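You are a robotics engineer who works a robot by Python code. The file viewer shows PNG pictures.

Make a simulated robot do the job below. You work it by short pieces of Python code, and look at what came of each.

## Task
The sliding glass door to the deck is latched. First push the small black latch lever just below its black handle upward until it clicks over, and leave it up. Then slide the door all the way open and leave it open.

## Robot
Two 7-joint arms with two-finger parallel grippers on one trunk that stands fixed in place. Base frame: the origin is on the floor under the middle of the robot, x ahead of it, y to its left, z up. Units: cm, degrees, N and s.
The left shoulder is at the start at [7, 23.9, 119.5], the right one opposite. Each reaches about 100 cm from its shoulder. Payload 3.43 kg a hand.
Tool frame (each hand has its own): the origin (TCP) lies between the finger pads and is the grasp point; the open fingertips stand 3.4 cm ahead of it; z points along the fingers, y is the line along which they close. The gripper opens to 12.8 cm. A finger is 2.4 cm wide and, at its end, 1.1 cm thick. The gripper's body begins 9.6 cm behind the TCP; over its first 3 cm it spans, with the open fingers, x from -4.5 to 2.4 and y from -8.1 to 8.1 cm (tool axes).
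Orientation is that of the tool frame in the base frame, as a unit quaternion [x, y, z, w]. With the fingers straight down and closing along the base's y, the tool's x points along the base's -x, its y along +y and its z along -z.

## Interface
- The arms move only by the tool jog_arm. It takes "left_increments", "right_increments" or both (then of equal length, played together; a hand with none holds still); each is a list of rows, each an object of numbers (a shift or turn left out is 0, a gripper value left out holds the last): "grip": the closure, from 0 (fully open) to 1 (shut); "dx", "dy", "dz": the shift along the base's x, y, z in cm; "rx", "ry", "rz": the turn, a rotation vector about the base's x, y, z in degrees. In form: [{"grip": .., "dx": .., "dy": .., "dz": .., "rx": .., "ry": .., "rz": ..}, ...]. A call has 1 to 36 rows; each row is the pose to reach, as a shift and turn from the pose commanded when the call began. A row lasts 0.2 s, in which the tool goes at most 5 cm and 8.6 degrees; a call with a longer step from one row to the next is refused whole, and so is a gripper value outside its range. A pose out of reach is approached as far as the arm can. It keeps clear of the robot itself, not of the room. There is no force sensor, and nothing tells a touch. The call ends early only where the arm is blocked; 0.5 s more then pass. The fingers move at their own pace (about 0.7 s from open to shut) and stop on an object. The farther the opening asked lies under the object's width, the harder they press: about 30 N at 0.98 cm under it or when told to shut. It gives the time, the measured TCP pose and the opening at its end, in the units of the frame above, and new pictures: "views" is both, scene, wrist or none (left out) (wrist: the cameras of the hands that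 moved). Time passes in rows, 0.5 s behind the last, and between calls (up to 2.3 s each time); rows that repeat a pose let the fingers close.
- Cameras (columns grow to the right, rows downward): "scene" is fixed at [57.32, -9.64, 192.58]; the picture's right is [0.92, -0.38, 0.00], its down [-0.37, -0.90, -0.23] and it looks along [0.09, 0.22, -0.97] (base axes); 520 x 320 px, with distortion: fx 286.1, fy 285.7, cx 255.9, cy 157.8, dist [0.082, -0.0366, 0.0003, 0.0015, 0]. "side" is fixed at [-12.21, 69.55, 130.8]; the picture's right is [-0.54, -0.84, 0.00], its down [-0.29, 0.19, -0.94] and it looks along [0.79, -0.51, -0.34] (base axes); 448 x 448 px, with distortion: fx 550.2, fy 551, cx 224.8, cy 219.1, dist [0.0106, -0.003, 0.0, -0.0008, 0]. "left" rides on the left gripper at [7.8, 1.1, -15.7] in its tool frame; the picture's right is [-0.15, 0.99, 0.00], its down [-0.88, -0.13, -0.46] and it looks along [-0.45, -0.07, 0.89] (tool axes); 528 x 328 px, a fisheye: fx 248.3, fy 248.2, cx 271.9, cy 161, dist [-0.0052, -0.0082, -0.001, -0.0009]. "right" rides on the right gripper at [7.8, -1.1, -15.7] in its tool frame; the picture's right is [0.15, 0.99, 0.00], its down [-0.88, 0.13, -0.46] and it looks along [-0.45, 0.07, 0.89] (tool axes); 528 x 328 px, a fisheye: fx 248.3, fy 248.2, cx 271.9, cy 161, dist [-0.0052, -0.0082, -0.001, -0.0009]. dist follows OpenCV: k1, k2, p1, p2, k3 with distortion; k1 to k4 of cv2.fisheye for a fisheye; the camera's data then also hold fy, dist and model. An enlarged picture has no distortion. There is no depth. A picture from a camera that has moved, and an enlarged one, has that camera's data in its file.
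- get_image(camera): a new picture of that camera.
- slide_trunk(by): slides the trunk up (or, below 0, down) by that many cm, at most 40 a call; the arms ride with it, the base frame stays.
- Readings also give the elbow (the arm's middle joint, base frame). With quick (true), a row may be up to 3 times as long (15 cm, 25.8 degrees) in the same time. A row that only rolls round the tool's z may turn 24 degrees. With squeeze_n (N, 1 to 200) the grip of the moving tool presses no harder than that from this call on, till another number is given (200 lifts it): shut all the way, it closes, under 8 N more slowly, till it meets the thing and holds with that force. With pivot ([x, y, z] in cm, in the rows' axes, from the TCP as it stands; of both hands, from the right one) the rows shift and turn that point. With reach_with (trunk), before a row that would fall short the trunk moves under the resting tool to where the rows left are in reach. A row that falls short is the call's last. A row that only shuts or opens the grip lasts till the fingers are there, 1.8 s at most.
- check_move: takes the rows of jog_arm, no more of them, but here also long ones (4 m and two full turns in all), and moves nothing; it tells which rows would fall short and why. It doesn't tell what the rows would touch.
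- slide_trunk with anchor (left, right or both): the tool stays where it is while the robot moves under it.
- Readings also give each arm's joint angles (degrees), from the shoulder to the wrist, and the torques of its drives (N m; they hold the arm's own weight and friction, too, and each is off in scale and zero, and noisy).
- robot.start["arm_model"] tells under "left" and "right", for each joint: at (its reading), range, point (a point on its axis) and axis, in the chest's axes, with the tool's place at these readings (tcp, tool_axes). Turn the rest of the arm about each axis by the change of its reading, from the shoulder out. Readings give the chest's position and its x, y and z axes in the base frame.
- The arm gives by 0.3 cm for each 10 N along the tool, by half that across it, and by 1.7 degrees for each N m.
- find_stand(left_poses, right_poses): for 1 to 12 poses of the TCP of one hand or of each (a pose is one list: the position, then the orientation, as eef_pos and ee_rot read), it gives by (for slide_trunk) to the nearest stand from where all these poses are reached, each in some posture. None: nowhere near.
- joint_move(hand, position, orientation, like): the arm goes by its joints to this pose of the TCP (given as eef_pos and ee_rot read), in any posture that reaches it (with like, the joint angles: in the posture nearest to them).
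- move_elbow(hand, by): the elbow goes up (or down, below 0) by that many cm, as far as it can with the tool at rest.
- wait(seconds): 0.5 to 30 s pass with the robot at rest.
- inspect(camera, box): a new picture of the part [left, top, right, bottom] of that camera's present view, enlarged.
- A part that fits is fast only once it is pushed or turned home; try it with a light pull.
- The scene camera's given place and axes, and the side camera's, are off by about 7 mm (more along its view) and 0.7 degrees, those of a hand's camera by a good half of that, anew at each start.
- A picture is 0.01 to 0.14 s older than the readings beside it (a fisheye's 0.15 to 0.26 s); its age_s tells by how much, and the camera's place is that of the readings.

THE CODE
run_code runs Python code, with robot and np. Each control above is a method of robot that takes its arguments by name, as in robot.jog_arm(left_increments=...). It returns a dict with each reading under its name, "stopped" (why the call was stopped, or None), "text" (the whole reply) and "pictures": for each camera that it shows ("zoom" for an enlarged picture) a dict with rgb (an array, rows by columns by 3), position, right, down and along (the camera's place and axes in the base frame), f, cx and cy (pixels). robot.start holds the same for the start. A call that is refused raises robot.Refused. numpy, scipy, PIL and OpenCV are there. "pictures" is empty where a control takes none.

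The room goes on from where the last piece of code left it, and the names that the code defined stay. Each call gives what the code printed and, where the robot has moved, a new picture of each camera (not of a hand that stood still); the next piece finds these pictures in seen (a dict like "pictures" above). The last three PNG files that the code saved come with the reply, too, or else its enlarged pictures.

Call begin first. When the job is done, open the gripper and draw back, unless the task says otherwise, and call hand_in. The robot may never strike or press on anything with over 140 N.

Request:
begin()

```text
The code runs in /workdir/runs/start0.
t: 0.0
left_eef_pos: [50.15, 53.07, 119.46]
left_ee_rot: [0.0, 1.0, 0.0, 0.001]
left_width: 12.81
left_joint angles: [115.6, -9.8, 85.1, 95.2, 64.1, 96.3, 92.0]
left_joint torques: [20.15, -1.57, -7.53, -3.04, 0.03, -0.06, -0.05]
left_elbow: [45.38, 20.06, 138.11]
right_eef_pos: [59.99, -4.85, 118.83]
right_ee_rot: [-0.001, 1.0, 0.001, -0.001]
right_width: 12.77
right_joint angles: [108.8, 18.8, -82.1, 86.8, -72.7, 104.4, -108.5]
right_joint torques: [25.5, 0.88, 7.79, -1.76, -0.03, 0.13, 0.05]
right_elbow: [46.24, -34.81, 133.32]
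trunk travel left (down, up): [-67.5, 26.5]
chest position: [0.48, 0.03, 119.5]
chest axes: [[1.0, 0.0, -0.0045], [0.0, 1.0, -0.0005], [0.0045, 0.0005, 1.0]]
at 0 s; pictures: scene, right, left, side
```

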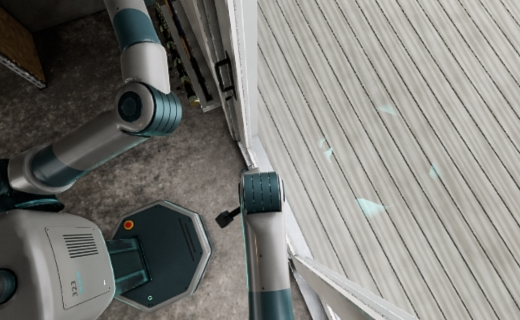

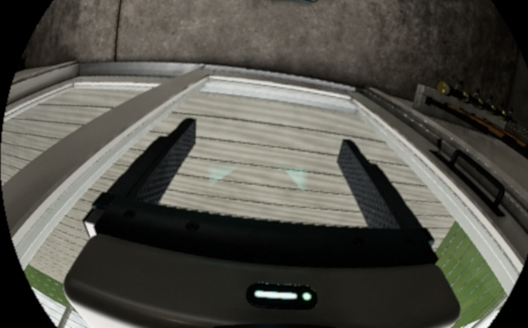

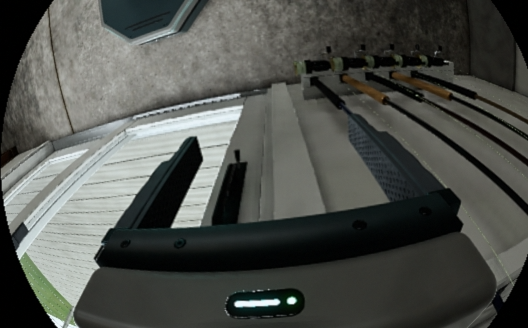

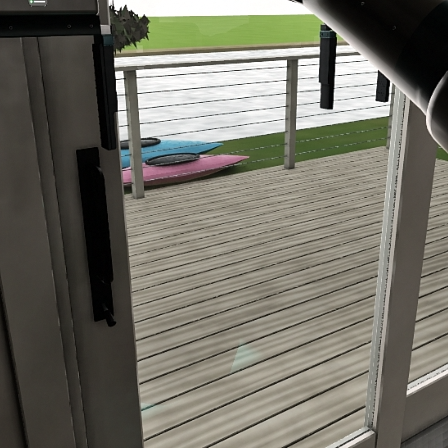

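```python
import json
print(robot.start.keys())
print(robot.start["arm_model"])
for k,v in robot.start["pictures"].items():
    print(k,{a:b for a,b in v.items() if a!='rgb'})
r=robot.inspect(camera="side",box=[40,130,200,350])
r=robot.inspect(camera="scene",box=[180,30,300,150])
r=robot.inspect(camera="left",box=[180,120,300,240])
```

```text
dict_keys(['stopped', 'text', 't', 'left_eef_pos', 'left_ee_rot', 'left_width', 'left_joint angles', 'left_joint torques', 'left_elbow', 'right_eef_pos', 'right_ee_rot', 'right_width', 'right_joint angles', 'right_joint torques', 'right_elbow', 'trunk travel left (down, up)', 'chest position', 'chest axes', 'pictures', 'arm_model'])
{'left': {'at': [115.64, -9.83, 85.13, 95.21, 64.08, 96.33, 91.99], 'range': [[-66.0, 170.0], [-23.0, 147.0], [-147.0, 147.0], [2.0, 144.0], [-164.0, 164.0], [-115.0, 115.0], [-172.0, 172.0]], 'point': [[6.46, 16.27, 0.07], [6.46, 23.89, 0.08], [17.85, 21.69, 5.61], [44.81, 19.77, 19.01], [48.1, 30.2, 21.65], [48.9, 52.94, 24.2], [48.95, 52.94, 18.7]], 'axis': [[0.0, -1.0, -0.0005], [-0.4368, -0.0004, 0.8995], [-0.8863, 0.171, -0.4303], [-0.4483, -0.084, 0.8899], [-0.035, -0.9932, -0.1113], [-0.9993, 0.0362, -0.0088], [-0.0089, -0.0008, 1.0]], 'slides': [False, False, False, False, False, False, False], 'tcp': [49.11, 52.96, 0.6], 'tool_axes': [[-1.0, 0.0015, -0.0089], [0.0015, 1.0, 0.0009], [0.0089, 0.0008, -1.0]]}, 'right': {'at': [108.78, 18.78, -82.09, 86.85, -72.67, 104.38, -108.49], 'range': [[-66.0, 170.0], [-23.0, 147.0], [-147.0, 147.0], [2.0, 144.0], [-164.0, 164.0], [-115.0, 115.0], [-172.0, 172.0]], 'point': [[6.46, -16.38, 0.06], [6.46, -24.0, 0.06], [17.96, -28.14, 4.02], [45.63, -34.73, 14.05], [51.79, -26.06, 17.72], [58.78, -5.03, 23.47], [58.82, -5.03, 17.97]], 'axis': [[0.0, -1.0, -0.0005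], [0.3263, 0.0004, -0.9453], [0.8949, -0.3221, 0.3088], [-0.3651, -0.1307, 0.9218], [0.3053, 0.9185, 0.2511], [-0.9483, 0.3172, -0.0074], [0.0079, 0.0004, -1.0]], 'slides': [False, False, False, False, False, False, False], 'tcp': [58.97, -5.02, -0.13], 'tool_axes': [[-1.0, 0.0, -0.0079], [0.0, 1.0, 0.0004], [0.0079, 0.0004, -1.0]]}}
scene {'position': array([ 57.32,  -9.64, 192.58]), 'right': array([ 0.9235, -0.3837,  0.    ]), 'down': array([-0.3731, -0.8979, -0.2336]), 'along': array([ 0.0897,  0.2158, -0.9723]), 'f': 286.1, 'cx': 255.9, 'cy': 157.8, 'fy': 285.7, 'dist': array([ 0.082 , -0.0366,  0.0003,  0.0015,  0.    ]), 'model': 'radial', 'age_s': 0.095}
right {'position': array([ 52.22,  -6.11, 134.48]), 'right': array([-1.478e-01,  9.890e-01, -2.000e-04]), 'down': array([0.881 , 0.1316, 0.4544]), 'along': array([ 0.4495,  0.067 , -0.8908]), 'f': 248.3, 'cx': 271.9, 'cy': 161.0, 'fy': 248.2, 'dist': array([-0.0052, -0.0082, -0.001 , -0.0009]), 'model': 'fisheye', 'age_s': 0.197}
left {'position': array([ 42.44,  54.29, 135.28]), 'right': array([1.48e-01, 9.89e-01, 9.00e-04]), 'down': array([ 0.8807, -0.1322,  0.4547]), 'along': array([ 0.4498, -0.0664, -0.8906]), 'f': 248.3, 'cx': 271.9, 'cy': 161.0, 'fy': 248.2, 'dist': array([-0.0052, -0.0082, -0.001 , -0.0009]), 'model': 'fisheye', 'age_s': 0.212}
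side {'position': array([-12.21,  69.55, 130.8 ]), 'right': array([-0.5406, -0.8413,  0.    ]), 'down': array([-0.289 ,  0.1857, -0.9391]), 'along': array([ 0.7901, -0.5077, -0.3436]), 'f': 550.2, 'cx': 224.8, 'cy': 219.1, 'fy': 551.0, 'dist': array([ 0.0106, -0.003 ,  0.    , -0.0008,  0.    ]), 'model': 'radial', 'age_s': 0.083}
at 0 s; pictures: 002_zoom.png, 003_zoom.png, 004_zoom.png
```

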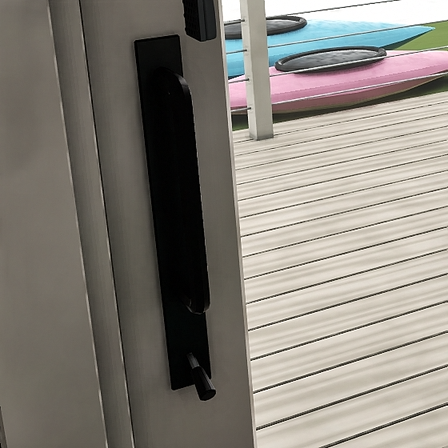

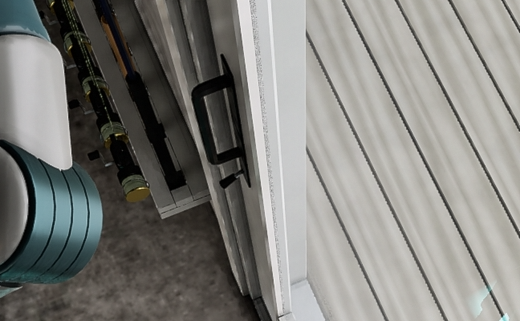

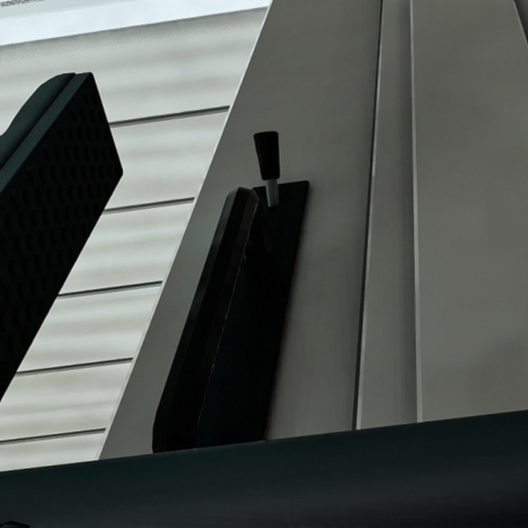

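```python
import cv2
from PIL import Image
from scipy.spatial.transform import Rotation as R
np.set_printoptions(precision=2,suppress=True)
def ray(p,u,v):
    f=p['f']; fy=p.get('fy',f)
    K=np.array([[f,0,p['cx']],[0,fy,p['cy']],[0,0,1.]])
    pt=np.array([[[u,v]]],float)
    m=p.get('model')
    if m=='fisheye': x,y=cv2.fisheye.undistortPoints(pt,K,np.array(p['dist']))[0,0]
    elif m=='radial': x,y=cv2.undistortPoints(pt,K,np.array(p['dist']))[0,0]
    else: x,y=(u-p['cx'])/f,(v-p['cy'])/fy
    d=np.array(p['right'])*x+np.array(p['down'])*y+np.array(p['along'])
    return np.array(p['position'],float),d/np.linalg.norm(d)
def proj(p,X):
    X=np.atleast_2d(X)-np.array(p['position'])
    c=np.stack([X@p['right'],X@p['down'],X@p['along']],1)
    f=p['f']; fy=p.get('fy',f)
    K=np.array([[f,0,p['cx']],[0,fy,p['cy']],[0,0,1.]])
    m=p.get('model')
    if m=='fisheye': return cv2.fisheye.projectPoints(c.reshape(-1,1,3),np.zeros(3),np.zeros(3),K,np.array(p['dist']))[0].reshape(-1,2)
    d=np.array(p['dist']) if m=='radial' else np.zeros(5)
    return cv2.projectPoints(c.reshape(-1,1,3),np.zeros(3),np.zeros(3),K,d)[0].reshape(-1,2)
def tri(*rays):
    A=np.zeros((3,3));b=np.zeros(3)
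    for o,d in rays:
        M=np.eye(3)-np.outer(d,d);A+=M;b+=M@o
    X=np.linalg.solve(A,b)
    return X,np.array([np.linalg.norm(np.cross(X-o,d)) for o,d in rays])
def onz(r,z):
    o,d=r; return o+d*(z-o[2])/d[2]
def onplane(r,p0,n):
    o,d=r; return o+d*((np.array(p0)-o)@n)/(d@n)
def zoom(cam,box):
    return robot.inspect(camera=cam,box=box)['pictures']['zoom']
zs=zoom("side",[40,130,200,350]); zc=zoom("scene",[180,30,300,150]); zl=zoom("left",[180,120,300,240])
for z in (zs,zc,zl): print(z['rgb'].shape,{a:b for a,b in z.items() if a!='rgb'})
print('lever tip',tri(ray(zs,207,394),ray(zc,222,184),ray(zl,265,134)))
print('lever base',tri(ray(zs,191,356),ray(zc,243,173),ray(zl,273,205)))
print('plate bottom left',tri(ray(zs,171,390),ray(zl,310,181)))
print('plate top right',tri(ray(zs,179,35),ray(zc,226,60)))
print('plate top left',tri(ray(zs,134,40),ray(zc,221,53)))
S=robot.start['pictures']
Image.fromarray(S['scene']['rgb']).resize((1560,960),Image.LANCZOS).save('a.png')
Image.fromarray(S['right']['rgb']).resize((1584,984),Image.LANCZOS).save('b.png')
Image.fromarray(S['left']['rgb']).resize((1584,984),Image.LANCZOS).save('c.png')
```

```text
(448, 448, 3) {'position': array([-12.21,  69.55, 130.8 ]), 'right': array([-0.54, -0.84,  0.  ]), 'down': array([-0.29,  0.19, -0.94]), 'along': array([ 0.79, -0.51, -0.34]), 'f': 1122.9, 'cx': 437.4, 'cy': 181.3, 'age_s': 0.083}
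(321, 520, 3) {'position': array([ 57.32,  -9.64, 192.58]), 'right': array([ 0.92, -0.38,  0.  ]), 'down': array([-0.37, -0.9 , -0.23]), 'along': array([ 0.09,  0.22, -0.97]), 'f': 775.7, 'cx': 302.8, 'cy': 342.0, 'age_s': 0.095}
(528, 528, 3) {'position': array([ 42.44,  54.29, 135.28]), 'right': array([0.15, 0.99, 0.  ]), 'down': array([ 0.88, -0.13,  0.45]), 'along': array([ 0.45, -0.07, -0.89]), 'f': 1011.1, 'cx': 408.0, 'cy': 177.1, 'age_s': 0.212}
lever tip (array([65.3 , 42.39, 82.89]), array([0.34, 0.26, 0.44]))
lever base (array([68.9 , 42.19, 84.59]), array([0.35, 0.18, 0.45]))
plate bottom left (array([68.4 , 44.35, 82.53]), array([0.29, 0.29]))
plate top right (array([ 68.93,  41.59, 112.57]), array([0.99, 0.99]))
plate top left (array([ 69.27,  44.13, 111.94]), array([0.04, 0.04]))
at 0 s; pictures: a.png, b.png, c.png
```

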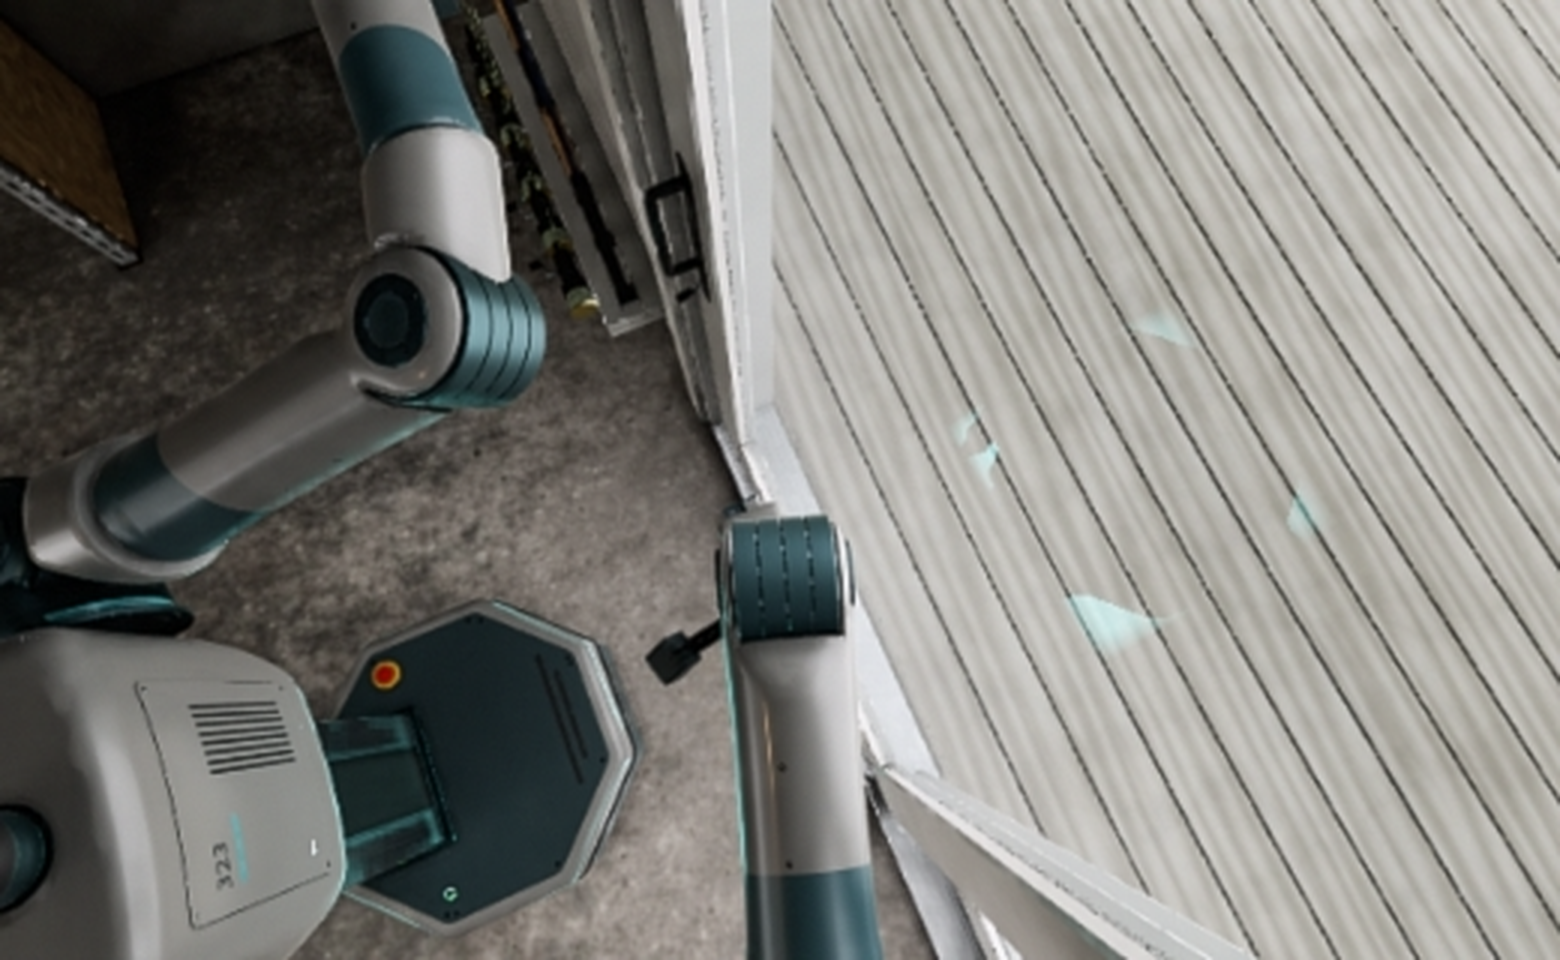

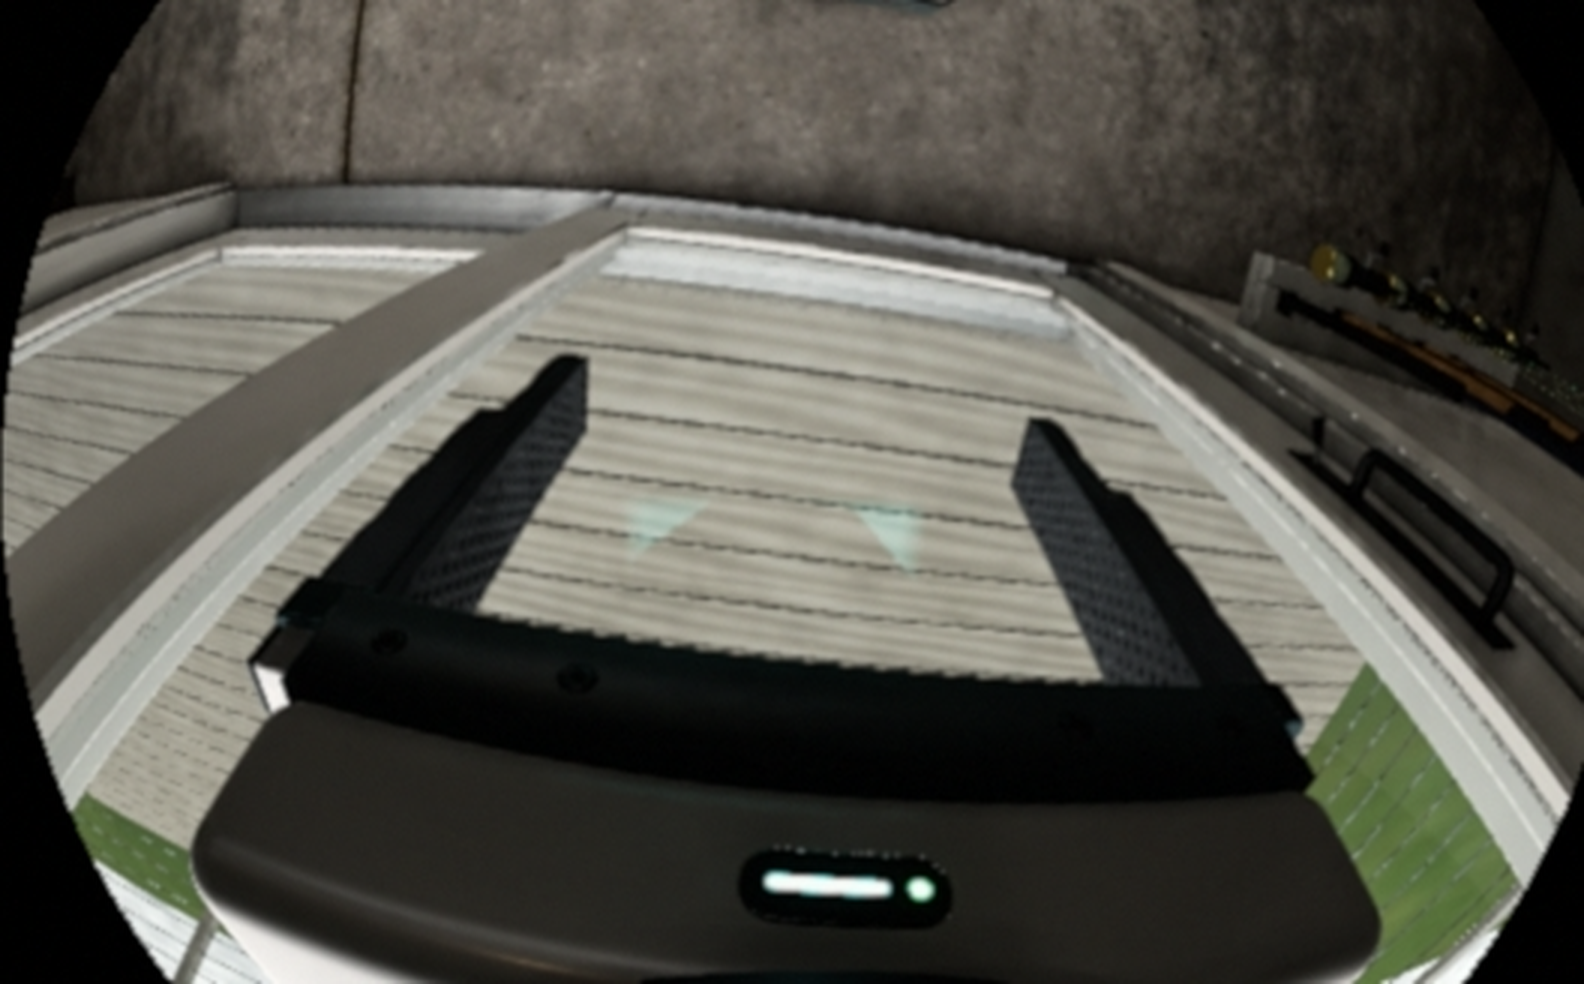

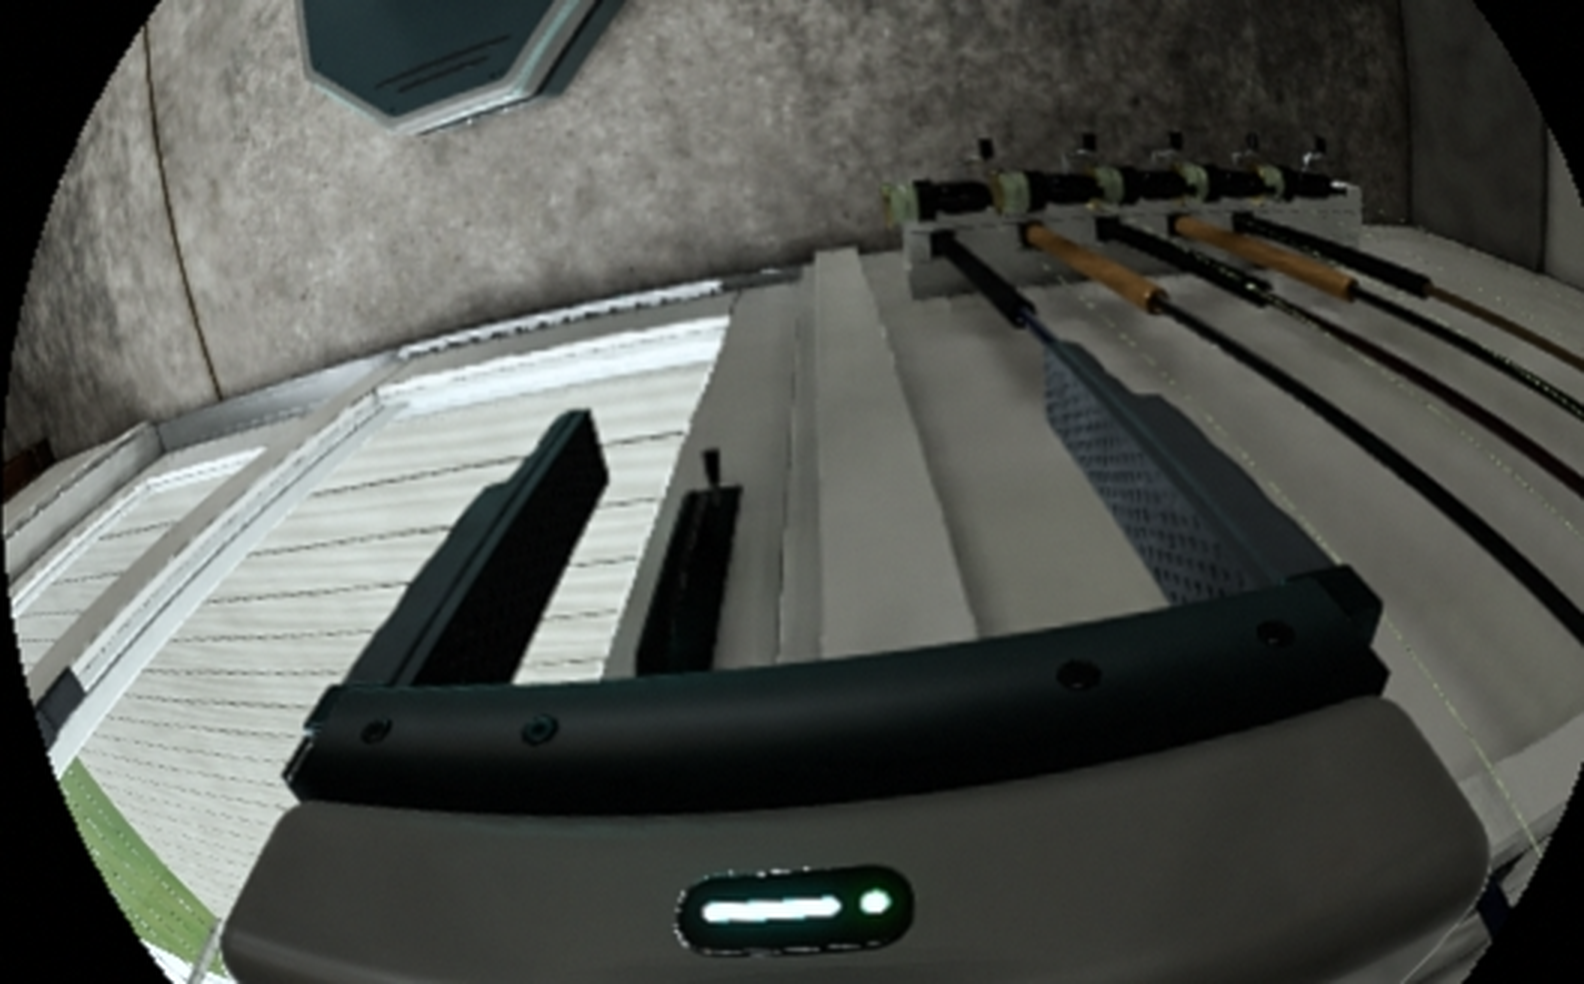

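```python
def r3(c,u,v): return ray(S[c],(u+.5)/3-.5,(v+.5)/3-.5)
for uv in [(235,186),(350,182),(610,192),(800,215),(1065,262),(1110,262)]:
    print('R floor',uv,onz(r3('right',*uv),0))
for uv in [(150,424),(220,400),(400,348),(600,297),(812,263)]:
    print('L floor',uv,onz(r3('left',*uv),0))
print('glass bl',tri(r3('right',1055,293),r3('left',730,318),r3('scene',742,440)))
print('glass br',tri(r3('right',628,228),r3('left',378,390)))
print('fixed glass br',tri(r3('right',220,250),r3('left',147,482)))
zr=zoom('right',[410,120,528,238])
print('deck lines'); 
for uv in [(520,338),(1150,424),(520,520),(1290,603)]: print(onz(r3('right',*uv),0))
```

```text
R floor (235, 186) [  66.12 -133.6     0.  ]
R floor (350, 182) [ 66.45 -98.99   0.  ]
R floor (610, 192) [ 66.92 -41.75   0.  ]
R floor (800, 215) [67.37 -6.87  0.  ]
R floor (1065, 262) [67.07 43.06  0.  ]
R floor (1110, 262) [65.03 52.08  0.  ]
L floor (150, 424) [  65.3  -134.06    0.  ]
L floor (220, 400) [ 65.57 -98.95   0.  ]
L floor (400, 348) [ 66.11 -37.47   0.  ]
L floor (600, 297) [65.38  9.54  0.  ]
L floor (812, 263) [66.   50.04  0.  ]
glass bl (array([70.35, 36.65, 18.76]), array([0.85, 0.86, 1.43]))
glass br (array([ 70.22, -33.66,  17.5 ]), array([0.39, 0.39]))
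fixed glass br (array([  76.95, -123.11,   16.57]), array([0.43, 0.43]))
deck lines
[ 96.85 -58.38   0.  ]
[95.85 70.81  0.  ]
[138.56 -59.33   0.  ]
[136.51 132.94   0.  ]
at 0 s; pictures: 008_zoom.png
```

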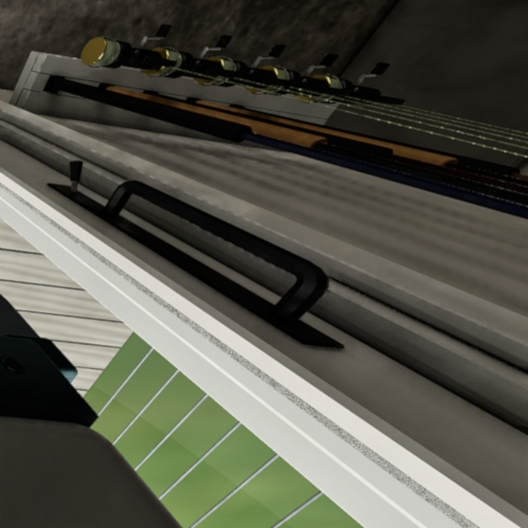

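```python
print('lever tip',tri(ray(zs,207,394),ray(zc,222,184),ray(zl,265,134),ray(zr,76,162)))
print('lever base',tri(ray(zs,191,356),ray(zc,243,173),ray(zl,273,205),ray(zr,74,193)))
print('handle top corner',tri(ray(zs,181,85),ray(zc,198,93),ray(zr,316,278)))
print('handle low corner',tri(ray(zs,198,303),ray(zc,214,158),ray(zr,128,187),ray(zl,242,195)))
print('handle top base',tri(ray(zs,158,80),ray(zc,228,80),ray(zr,285,313)))
for z in (0,20,50,90): print('shelf corner',z,onz(r3('scene',135,262),z))
print('rack',tri(r3('left',905,228),r3('scene',612,335),r3('right',1255,255)))
qup=[0.7071,0,0.7071,0]; qdn=[0,0.7071,0,0.7071]
for q in (qup,qdn):
    print(robot.find_stand(left_poses=[[50,42,85]+q,[64,42,80]+q,[64,42,100]+q,[64,0,100]+q])['text'])
    print(robot.find_stand(left_poses=[[64,42,100]+q,[64,0,100]+q,[64,-20,100]+q,[64,-40,100]+q])['text'])
    print(robot.find_stand(right_poses=[[64,42,100]+q,[64,0,100]+q,[64,-20,100]+q,[64,-40,100]+q])['text'])
```

```text
lever tip (array([65.59, 42.19, 82.3 ]), array([0.56, 0.44, 0.51, 0.67]))
lever base (array([69.15, 42.06, 84.22]), array([0.48, 0.18, 0.51, 0.42]))
handle top corner (array([ 65.36,  42.03, 108.52]), array([0.52, 0.37, 0.76]))
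handle low corner (array([65.35, 42.3 , 90.63]), array([0.61, 0.55, 0.78, 0.58]))
handle top base (array([ 69.2 ,  42.53, 108.2 ]), array([0.42, 0.31, 0.65]))
shelf corner 0 [-43.95 138.78   0.  ]
shelf corner 20 [-33.43 123.37  20.  ]
shelf corner 50 [-17.66 100.25  50.  ]
shelf corner 90 [ 3.38 69.42 90.  ]
rack (array([55.41, 64.2 , 31.31]), array([1.93, 1.27, 1.16]))
by: 0.0
by: None
by: None
by: 0.0
by: None
by: None
at 0 s; pictures: scene, side
```

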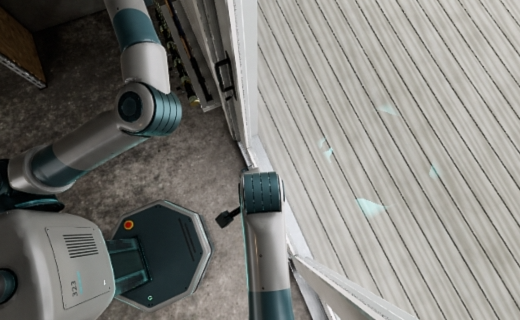

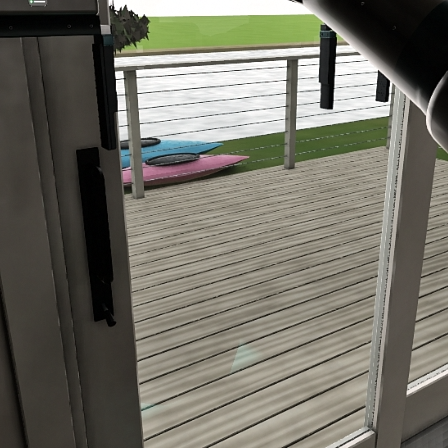

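```python
from scipy.optimize import least_squares
AM=robot.start['arm_model']
st=dict(robot.start)
def fk(hand,q,chest=None,axes=None):
    m=AM[hand]; P=np.array(m['point'],float); A=np.array(m['axis'],float)
    Rm=np.eye(3); t=np.zeros(3); pts=[]
    for i in range(7):
        pts.append(Rm@P[i]+t)
        Ri=R.from_rotvec(A[i]/np.linalg.norm(A[i])*np.radians(q[i]-m['at'][i])).as_matrix()
        t=t+Rm@(P[i]-Ri@P[i]); Rm=Rm@Ri
    tcp=Rm@np.array(m['tcp'])+t; T=Rm@np.array(m['tool_axes']).T
    c=np.array(st['chest position'] if chest is None else chest); C=np.array(st['chest axes']).T
    return c+C@tcp, C@T, np.array(pts)@C.T+c
print(fk('left',st['left_joint angles']))
def ik(hand,pos,quat,q0,chest=None,w=0.002):
    Rt=R.from_quat(quat); rg=np.array(AM[hand]['range'])
    q0=np.clip(q0,rg[:,0]+1,rg[:,1]-1)
    def f(q):
        p,T,_=fk(hand,q,chest)
        return np.r_[p-pos,(Rt.inv()*R.from_matrix(T)).as_rotvec()*30,w*(q-q0)]
    s=least_squares(f,q0,bounds=(rg[:,0],rg[:,1]))
    return s.x,np.linalg.norm(s.fun[:6])
rng=np.random.default_rng(0)
for quat in (qup,qdn):
  print(quat)
  for i in range(14):
    rg=np.array(AM['left']['range']); q0=rng.uniform(rg[:,0],rg[:,1]) if i else np.array(st['left_joint angles'])
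    q,e=ik('left',np.array([60,42,86.]),quat,q0)
    if e<0.3: print(q.round(0),'elbow',fk('left',q)[2][3].round(0))
```

```text
(array([ 49.59,  53.03, 119.84]), array([[-1.,  0.,  0.],
       [ 0.,  1.,  0.],
       [-0.,  0., -1.]]), array([[  6.94,  16.3 , 119.53],
       [  6.94,  23.92, 119.54],
       [ 18.36,  21.73, 125.01],
       [ 45.39,  19.83, 138.27],
       [ 48.69,  30.26, 140.9 ],
       [ 49.49,  53.  , 143.44],
       [ 49.51,  53.01, 137.94]]))
[0.7071, 0, 0.7071, 0]
[ -9.  47. -14. 113. 127.  26.  95.] elbow [ 5. 55. 90.]
[  77.  -10.  137.  113. -162.  115. -131.] elbow [ 48.  19. 107.]
[  26.  -23.   71.  113. -125.   75.  -81.] elbow [26. 10. 83.]
[-10.  20.  12. 113.  31. -16. 172.] elbow [ 3. 39. 80.]
[  -9.   18.   14.  113. -143.   18.  -15.] elbow [ 4. 38. 79.]
[   3.   -7.   39.  113. -120.   45.  -60.] elbow [12. 21. 77.]
[ -11.   38.   -4.  113.  -39.  -18. -106.] elbow [ 4. 50. 86.]
[ 26. -23.  71. 113.  55. -75.  99.] elbow [26. 10. 83.]
[ 30.  69. -75. 113. -59. -57. -55.] elbow [ 17.  63. 104.]
[ -11.   24.    8.  113. -164.   14.   10.] elbow [ 3. 42. 81.]
[0, 0.7071, 0, 0.7071]
[-11.  25.   8. 113.  15. -14.  11.] elbow [ 3. 42. 81.]
[ -6.   8.  22. 113.  53. -27. -40.] elbow [ 6. 31. 77.]
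[  76.   64. -136.  113.  -54.  -77.  139.] elbow [ 27.  61. 112.]
[ 25.  68. -69. 113. 120.  55. -56.] elbow [ 16.  63. 103.]
[ -11.   24.    9.  113. -162.   14. -172.] elbow [ 3. 42. 81.]
[ 20. -21.  63. 113.  57. -69. -77.] elbow [23. 11. 82.]
[  58.   68. -112.  113.  -57.  -68.  133.] elbow [ 22.  63. 109.]
at 0 s; pictures: none, as the robot has not moved
```

```python
def sim(hand,q0,q1,n=11):
    for s in np.linspace(0,1,n):
        q=np.array(q0)*(1-s)+np.array(q1)*s
        p,T,P=fk(hand,q)
        print(round(s,1),'tip',(p+3.4*T[:,2]).round(0),'wrist',P[5].round(0),'elb',P[3].round(0),'cam',(p+T@[9,0,-15.7]).round(0))
for q0 in ([-9,47,-14,113,127,26,95],[-11,38,-4,113,-39,-18,-106],[0,40,-10,113,100,30,100],[0,40,-10,113,60,-20,150]):
    q,e=ik('left',np.array([50,42,98.]),qup,np.array(q0,float)); print(q,e)
    sim('left',st['left_joint angles'],q,6)
print(robot.check_move(left_increments=[{'dx':0,'dy':-11,'dz':-10,'ry':-45},{'dx':0,'dy':-11,'dz':-20,'ry':-90}])['text'])
```

```text
[-31.89  61.47   3.29 138.68 139.78  39.94  91.36] 0.0008140613766578589
0.0 tip [ 50.  53. 116.] wrist [ 49.  53. 143.] elb [ 45.  20. 138.] cam [ 41.  53. 135.]
0.2 tip [ 35.  71. 107.] wrist [ 43.  61. 130.] elb [ 49.  30. 118.] cam [ 32.  60. 125.]
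0.4 tip [ 22.  82. 117.] wrist [ 37.  61. 125.] elb [41. 40. 99.] cam [ 26.  62. 124.]
0.6 tip [ 29.  79. 133.] wrist [ 37.  56. 121.] elb [25. 49. 90.] cam [ 27.  59. 127.]
0.8 tip [ 50.  63. 128.] wrist [ 36.  48. 110.] elb [ 9. 56. 91.] cam [ 34.  51. 121.]
1.0 tip [53. 42. 98.] wrist [26. 42. 98.] elb [ -1.  62. 101.] cam [ 34.  42. 107.]
[ -29.9    51.12    9.    138.68  -27.16  -32.81 -106.47] 0.0006667828498287811
0.0 tip [ 50.  53. 116.] wrist [ 49.  53. 143.] elb [ 45.  20. 138.] cam [ 41.  53. 135.]
0.2 tip [ 23.  70. 116.] wrist [ 44.  60. 130.] elb [ 50.  29. 118.] cam [ 33.  64. 133.]
0.4 tip [ 17.  68. 137.] wrist [ 39.  60. 124.] elb [42. 37. 99.] cam [ 37.  66. 134.]
0.6 tip [ 37.  57. 145.] wrist [ 37.  56. 118.] elb [27. 45. 88.] cam [ 41.  64. 126.]
0.8 tip [ 56.  47. 126.] wrist [ 35.  49. 109.] elb [ 9. 52. 87.] cam [ 39.  56. 118.]
1.0 tip [53. 42. 98.] wrist [26. 42. 98.] elb [-3. 58. 95.] cam [ 34.  42. 107.]
[-32.22  66.06   0.34 138.68 135.74  43.7   97.57] 0.0012187228474933392
0.0 tip [ 50.  53. 116.] wrist [ 49.  53. 143.] elb [ 45.  20. 138.] cam [ 41.  53. 135.]
0.2 tip [ 34.  71. 107.] wrist [ 42.  61. 131.] elb [ 49.  31. 118.] cam [ 32.  60. 125.]
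0.4 tip [ 20.  81. 118.] wrist [ 37.  61. 126.] elb [ 41.  41. 100.] cam [ 25.  62. 125.]
0.6 tip [ 28.  78. 135.] wrist [ 37.  56. 122.] elb [25. 50. 91.] cam [ 27.  58. 128.]
0.8 tip [ 50.  62. 129.] wrist [ 36.  48. 110.] elb [ 9. 58. 93.] cam [ 34.  50. 122.]
1.0 tip [53. 42. 98.] wrist [26. 42. 98.] elb [  0.  63. 103.] cam [ 34.  42. 107.]
[-15.58  15.17  28.64 138.68  39.3  -39.19 170.06] 0.0009711112724275019
0.0 tip [ 50.  53. 116.] wrist [ 49.  53. 143.] elb [ 45.  20. 138.] cam [ 41.  53. 135.]
0.2 tip [ 34.  69. 110.] wrist [ 48.  56. 129.] elb [ 50.  23. 120.] cam [ 36.  55. 126.]
0.4 tip [ 25.  75. 122.] wrist [ 44.  56. 119.] elb [ 46.  27. 102.] cam [ 32.  55. 121.]
0.6 tip [ 34.  70. 132.] wrist [ 39.  53. 112.] elb [34. 30. 87.] cam [ 30.  53. 120.]
0.8 tip [ 51.  57. 124.] wrist [ 34.  48. 104.] elb [17. 34. 79.] cam [ 33.  49. 116.]
1.0 tip [53. 42. 98.] wrist [26. 42. 98.] elb [-1. 37. 79.] cam [ 34.  42. 107.]
left hand would fall short: row 2 (row 2: joint 4 at its end (1 is at the shoulder); short by 8.9 cm and 40.0 degrees; another posture of the arm reaches the last pose; with reach_with the robot looks for a place from which the rows are in reach)
at 0 s; pictures: scene, side
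```

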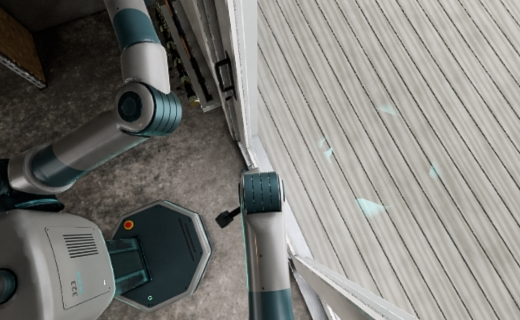

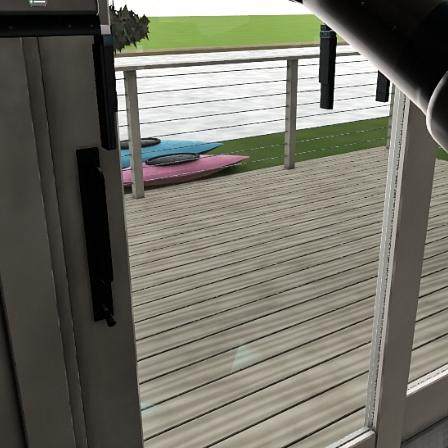

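```python
z=zoom('scene',[0,0,160,100])
im=z['rgb'].astype(float)/255
Image.fromarray((255*im**0.55).astype('uint8')).resize((1040,650),Image.LANCZOS).save('a.png')
print(proj(S['scene'],[[57.3,-9.6,0]]))
im=S['left']['rgb'].astype(float)/255
Image.fromarray((255*im**0.55).astype('uint8')).resize((1056,656),Image.LANCZOS).save('b.png')
for uv in [(100,98),(300,45),(0,20)]: print(onz(r3('scene',*uv),0))
for uv in [(1410,225),(1400,0),(1540,270)]: print(onz(r3('left',*uv),0))
```

```text
[[255.87 226.73]]
[-41.1 185.3   0. ]
[  8.24 182.31   0.  ]
[-58.93 216.66   0.  ]
[ 65.48 187.08   0.  ]
[ 12.32 187.66   0.  ]
[ 75.49 247.4    0.  ]
at 0 s; pictures: a.png, b.png
```

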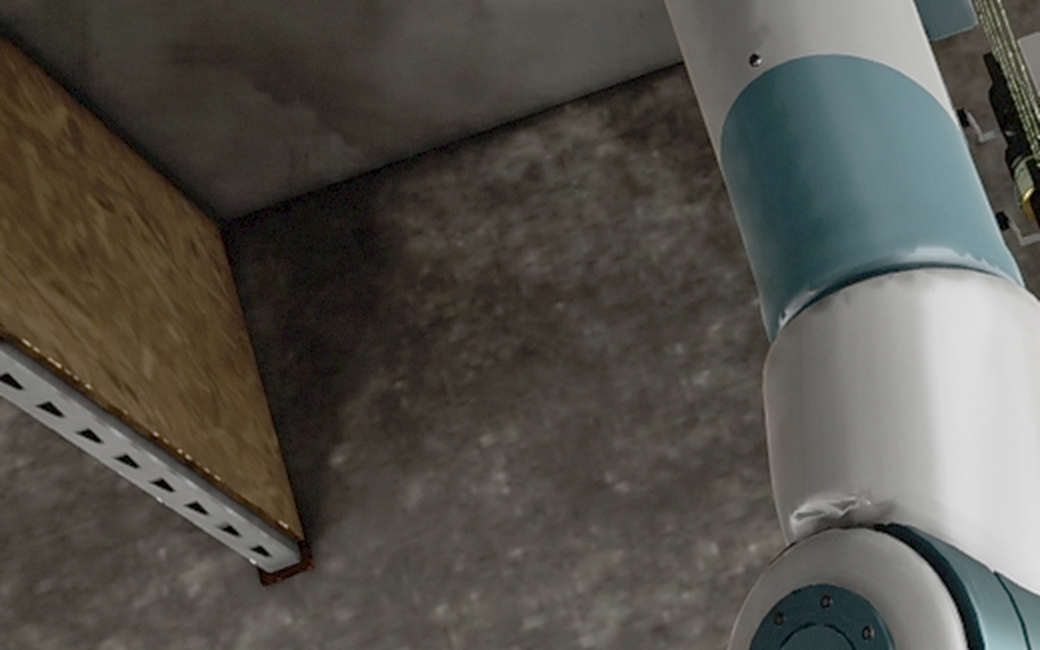

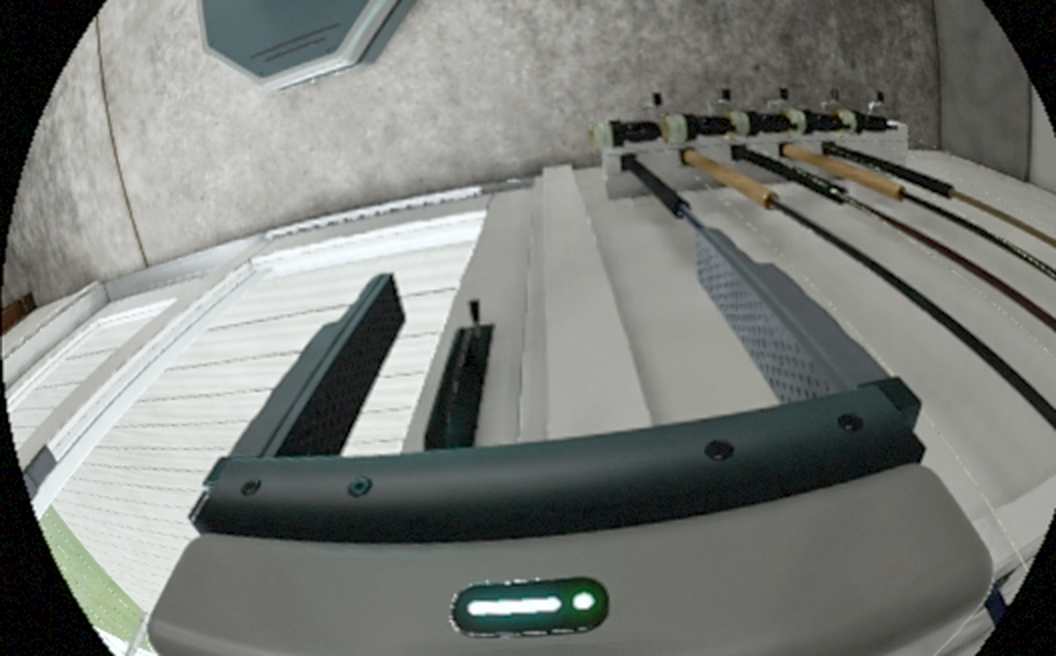

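```python
def upd(r):
    for k,v in r.items():
        if k not in('pictures','text'): st[k]=v
    return r
def show(h):
    print(h,'pos',st[h+'_eef_pos'],'rot',st[h+'_ee_rot'],'w',st[h+'_width'],'q',st[h+'_joint angles'],'tq',st[h+'_joint torques'],'elb',st[h+'_elbow'],'stopped',st['stopped'])
def jog(h,d=(0,0,0),rv=(0,0,0),grip=None,step=3.0,rstep=6,hold=0,**kw):
    d=np.array(d,float);rv=np.array(rv,float)
    n=int(max(1,np.ceil(np.linalg.norm(d)/step-1e-6),np.ceil(np.linalg.norm(rv)/rstep-1e-6)))
    rows=[]
    for i in list(range(1,n+1))+[n]*hold:
        s=i/n; row=dict(zip(['dx','dy','dz','rx','ry','rz'],map(float,np.r_[d*s,rv*s])))
        if grip is not None: row['grip']=grip
        rows.append(row)
    r=upd(robot.jog_arm(**{h+'_increments':rows},**kw))
    if r['stopped']: print('STOPPED',r['text'])
    return r
def goto(h,pos,quat=None,**kw):
    d=np.array(pos,float)-st[h+'_eef_pos']
    rv=(0,0,0) if quat is None else np.degrees((R.from_quat(quat)*R.from_quat(st[h+'_ee_rot']).inv()).as_rotvec())
    return jog(h,d,rv,**kw)
def hop(h,q):
    p,T,_=fk(h,q)
    r=upd(robot.joint_move(hand=h,position=[float(x) for x in p],orientation=[float(x) for x in R.from_matrix(T).as_quat()],like=[float(x) for x in q]))
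    show(h); return r
jog('right',(-12,-15,0)); show('right')
qL,e=ik('left',np.array([48,41,89.]),qup,np.array([-25,50,0,130,135,35,95.])); print(qL,e)
q0=np.array(st['left_joint angles']); sim('left',q0,qL,11)
```

```text
right pos [47.9, -20.06, 118.9] rot [-0.001, 1.0, 0.001, -0.001] w 12.77 q [113.4, 43.1, -81.3, 116.0, -63.3, 103.8, -102.5] tq [19.76, -2.59, 7.13, -3.13, -0.01, 0.16, -0.02] elb [37.47, -50.74, 133.44] stopped None
[-32.63  46.36   0.05 130.09 123.58  27.85  94.63] 0.00039539142370265086
0.0 tip [ 50.  53. 116.] wrist [ 50.  53. 143.] elb [ 45.  20. 138.] cam [ 41.  53. 135.]
0.1 tip [ 44.  62. 110.] wrist [ 48.  57. 136.] elb [ 49.  24. 128.] cam [ 38.  57. 129.]
0.2 tip [ 37.  70. 108.] wrist [ 46.  59. 131.] elb [ 50.  28. 118.] cam [ 35.  59. 126.]
0.3 tip [ 31.  77. 110.] wrist [ 44.  60. 126.] elb [ 47.  32. 107.] cam [ 32.  61. 124.]
0.4 tip [ 28.  80. 116.] wrist [ 43.  59. 123.] elb [42. 36. 98.] cam [ 31.  61. 123.]
0.5 tip [ 29.  81. 123.] wrist [ 42.  57. 119.] elb [35. 39. 91.] cam [ 31.  59. 123.]
0.6 tip [ 36.  77. 127.] wrist [ 42.  54. 114.] elb [27. 43. 86.] cam [ 33.  57. 122.]
0.7 tip [ 45.  71. 126.] wrist [ 41.  51. 108.] elb [17. 46. 84.] cam [ 36.  54. 119.]
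0.8 tip [ 53.  62. 118.] wrist [ 38.  47. 101.] elb [ 8. 49. 85.] cam [ 37.  50. 113.]
0.9 tip [ 56.  52. 104.] wrist [32. 44. 94.] elb [ 0. 52. 88.] cam [ 36.  45. 106.]
1.0 tip [51. 41. 89.] wrist [24. 41. 89.] elb [-6. 55. 93.] cam [32. 41. 98.]
at 3 s; pictures: scene, right, side
```

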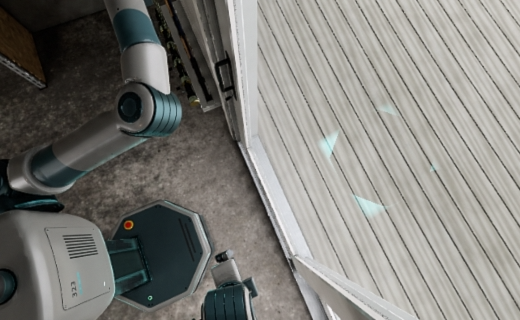

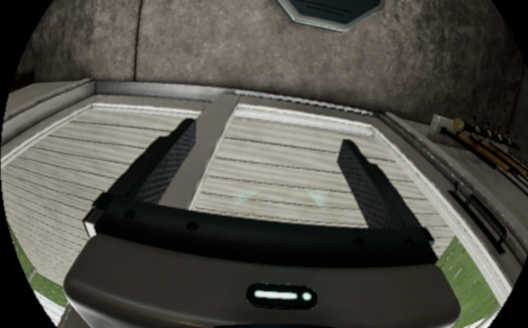

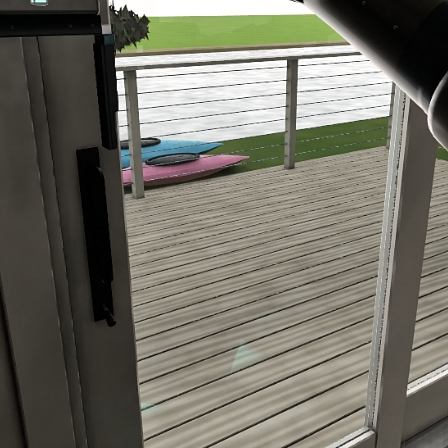

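```python
# wrist mostly fixed in direction: tool goes from down to forward while the elbow drops
way=[q0]
Rs=R.from_quat(st['left_ee_rot'])
def ik_e(hand,pos,zdir,elb,qp):
    rg=np.array(AM[hand]['range'])
    def f(q):
        p,T,P=fk(hand,q)
        return np.r_[p-pos,(T[:,2]-zdir)*10,0.3*(P[3]-elb),0.01*(q-qp)]
    return least_squares(f,np.clip(qp,rg[:,0]+6,rg[:,1]-6),bounds=(rg[:,0]+5,rg[:,1]-5)).x
qa=q0*0.4+qL*0.6; qa[:4]=(q0*0.25+qL*0.75)[:4]
sim('left',q0,qa,7); print(); sim('left',qa,qL,5)
```

```text
0.0 tip [ 50.  53. 116.] wrist [ 50.  53. 143.] elb [ 45.  20. 138.] cam [ 41.  53. 135.]
0.2 tip [ 42.  63. 109.] wrist [ 48.  57. 135.] elb [ 49.  25. 126.] cam [ 37.  57. 128.]
0.3 tip [ 33.  72. 108.] wrist [ 45.  60. 128.] elb [ 49.  30. 112.] cam [ 33.  59. 125.]
0.5 tip [ 26.  77. 113.] wrist [ 43.  59. 124.] elb [ 44.  35. 100.] cam [ 31.  60. 124.]
0.7 tip [ 26.  79. 121.] wrist [ 42.  57. 119.] elb [35. 39. 91.] cam [ 31.  58. 123.]
0.8 tip [ 34.  76. 126.] wrist [ 42.  54. 113.] elb [24. 44. 86.] cam [ 33.  55. 121.]
1.0 tip [ 44.  69. 123.] wrist [ 40.  49. 105.] elb [13. 48. 84.] cam [ 35.  51. 116.]

0.0 tip [ 44.  69. 123.] wrist [ 40.  49. 105.] elb [13. 48. 84.] cam [ 35.  51. 116.]
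0.2 tip [ 51.  63. 118.] wrist [ 37.  47. 100.] elb [ 7. 50. 85.] cam [ 36.  49. 112.]
0.5 tip [ 55.  56. 109.] wrist [34. 45. 96.] elb [ 2. 51. 87.] cam [ 36.  46. 108.]
0.8 tip [55. 49. 99.] wrist [30. 43. 92.] elb [-2. 53. 90.] cam [ 35.  44. 103.]
1.0 tip [51. 41. 89.] wrist [24. 41. 89.] elb [-6. 55. 93.] cam [32. 41. 98.]
at 3 s; pictures: none, as the robot has not moved
```

```python
jog('left',(-3,0,0),grip=1,hold=4); show('left')
for s in (0.33,0.66):
    hop('left',q0*(1-s)+qa*s)
```

```text
left pos [47.15, 52.96, 119.56] rot [0.0, 1.0, 0.001, 0.001] w 0.0 q [116.4, -10.2, 83.9, 100.1, 62.7, 95.3, 87.3] tq [20.08, -1.57, -7.22, -3.38, 0.0, -0.06, -0.15] elb [45.22, 19.33, 138.9] stopped None
left pos [34.2, 70.37, 110.39] rot [-0.166, 0.925, 0.282, -0.195] w 0.0 q [81.6, 3.3, 66.3, 104.4, 73.9, 79.9, 92.4] tq [19.91, 0.6, -7.57, 1.13, -0.41, -0.47, -0.1] elb [49.22, 29.29, 114.29] stopped None
left pos [28.13, 75.98, 120.26] rot [-0.09, 0.682, 0.634, -0.353] w 0.0 q [114.6, 1.6, 114.5, 113.4, 109.1, -39.9, 39.6] tq [18.36, -2.82, -7.17, -1.73, -0.3, -0.82, -0.13] elb [46.57, 28.07, 136.06] stopped None
at 11 s; pictures: scene, left, side
```

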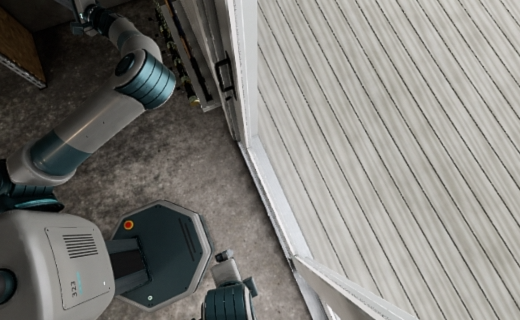

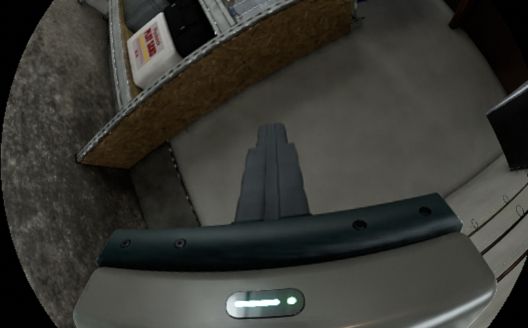

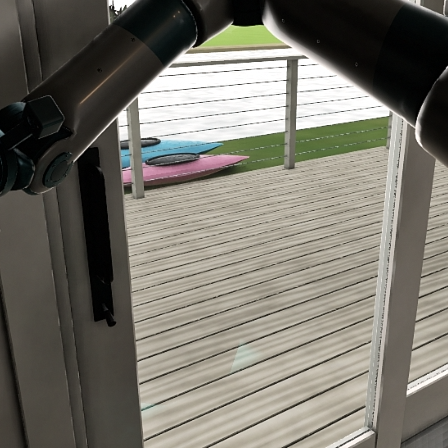

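```python
print(q0*0.34+qa*0.66)
r=upd(robot.move_elbow(hand='left',by=-25)); print(r['text'])
```

```text
[ 42.22  18.    43.05 112.42  87.65  69.19  93.1 ]
t: 12.9
left_eef_pos: [28.15, 75.98, 120.26]
left_ee_rot: [-0.09, 0.683, 0.634, -0.353]
left_width: 0.0
left_joint angles: [91.7, -3.8, 91.9, 113.4, 162.5, -17.9, -4.7]
left_joint torques: [19.34, -0.15, -8.59, 0.44, -0.33, -0.26, -0.11]
left_elbow: [49.64, 24.19, 120.53]
left hand out of reach, approached as far as the arm can: row 1
right_eef_pos: [47.93, -20.01, 118.98]
right_ee_rot: [-0.001, 1.0, 0.001, -0.001]
right_width: 12.77
right_joint angles: [114.1, 43.1, -82.1, 115.9, -63.0, 103.4, -102.8]
right_joint torques: [18.83, -2.83, 6.62, -2.71, -0.22, 0.06, 0.01]
right_elbow: [37.19, -50.89, 133.69]
trunk travel left (down, up): [-67.5, 26.5]
chest position: [0.44, -0.08, 119.3]
chest axes: [[1.0, 0.0, -0.0039], [0.0, 1.0, 0.0], [0.0039, 0.0, 1.0]]
at 13 s; pictures: scene, side
```

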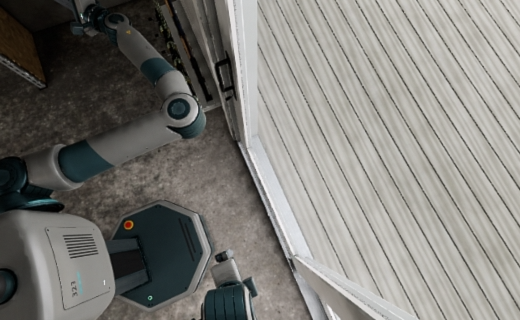

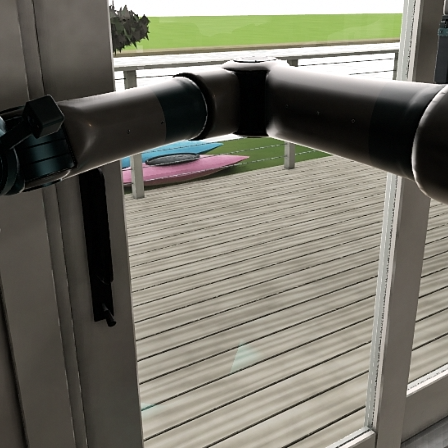

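```python
qc=np.array(st['left_joint angles'])
sim('left',qc,qL,11)
print(robot.check_move(left_increments=[{'dx':10,'dy':-5,'dz':-25,'rx':-20}])['text'])
```

```text
0.0 tip [ 26.  79. 121.] wrist [ 42.  57. 119.] elb [ 50.  24. 121.] cam [ 30.  58. 123.]
0.1 tip [ 22.  80. 126.] wrist [ 38.  59. 118.] elb [ 49.  28. 112.] cam [ 27.  59. 123.]
0.2 tip [ 22.  79. 132.] wrist [ 35.  60. 118.] elb [ 46.  32. 104.] cam [ 26.  60. 125.]
0.3 tip [ 26.  77. 137.] wrist [ 34.  60. 118.] elb [41. 35. 96.] cam [ 26.  59. 126.]
0.4 tip [ 32.  73. 140.] wrist [ 35.  59. 118.] elb [35. 38. 91.] cam [ 27.  57. 127.]
0.5 tip [ 40.  69. 140.] wrist [ 36.  56. 116.] elb [28. 42. 86.] cam [ 30.  55. 127.]
0.6 tip [ 48.  63. 135.] wrist [ 37.  54. 112.] elb [20. 45. 84.] cam [ 34.  52. 124.]
0.7 tip [ 55.  58. 126.] wrist [ 37.  50. 107.] elb [13. 47. 84.] cam [ 37.  49. 119.]
0.8 tip [ 58.  52. 115.] wrist [ 35.  47. 101.] elb [ 5. 50. 85.] cam [ 38.  46. 113.]
0.9 tip [ 57.  46. 102.] wrist [31. 44. 94.] elb [-1. 53. 88.] cam [ 36.  43. 105.]
1.0 tip [51. 41. 89.] wrist [24. 41. 89.] elb [-6. 55. 93.] cam [32. 41. 98.]
every row is in reach
at 13 s; pictures: scene, side
```

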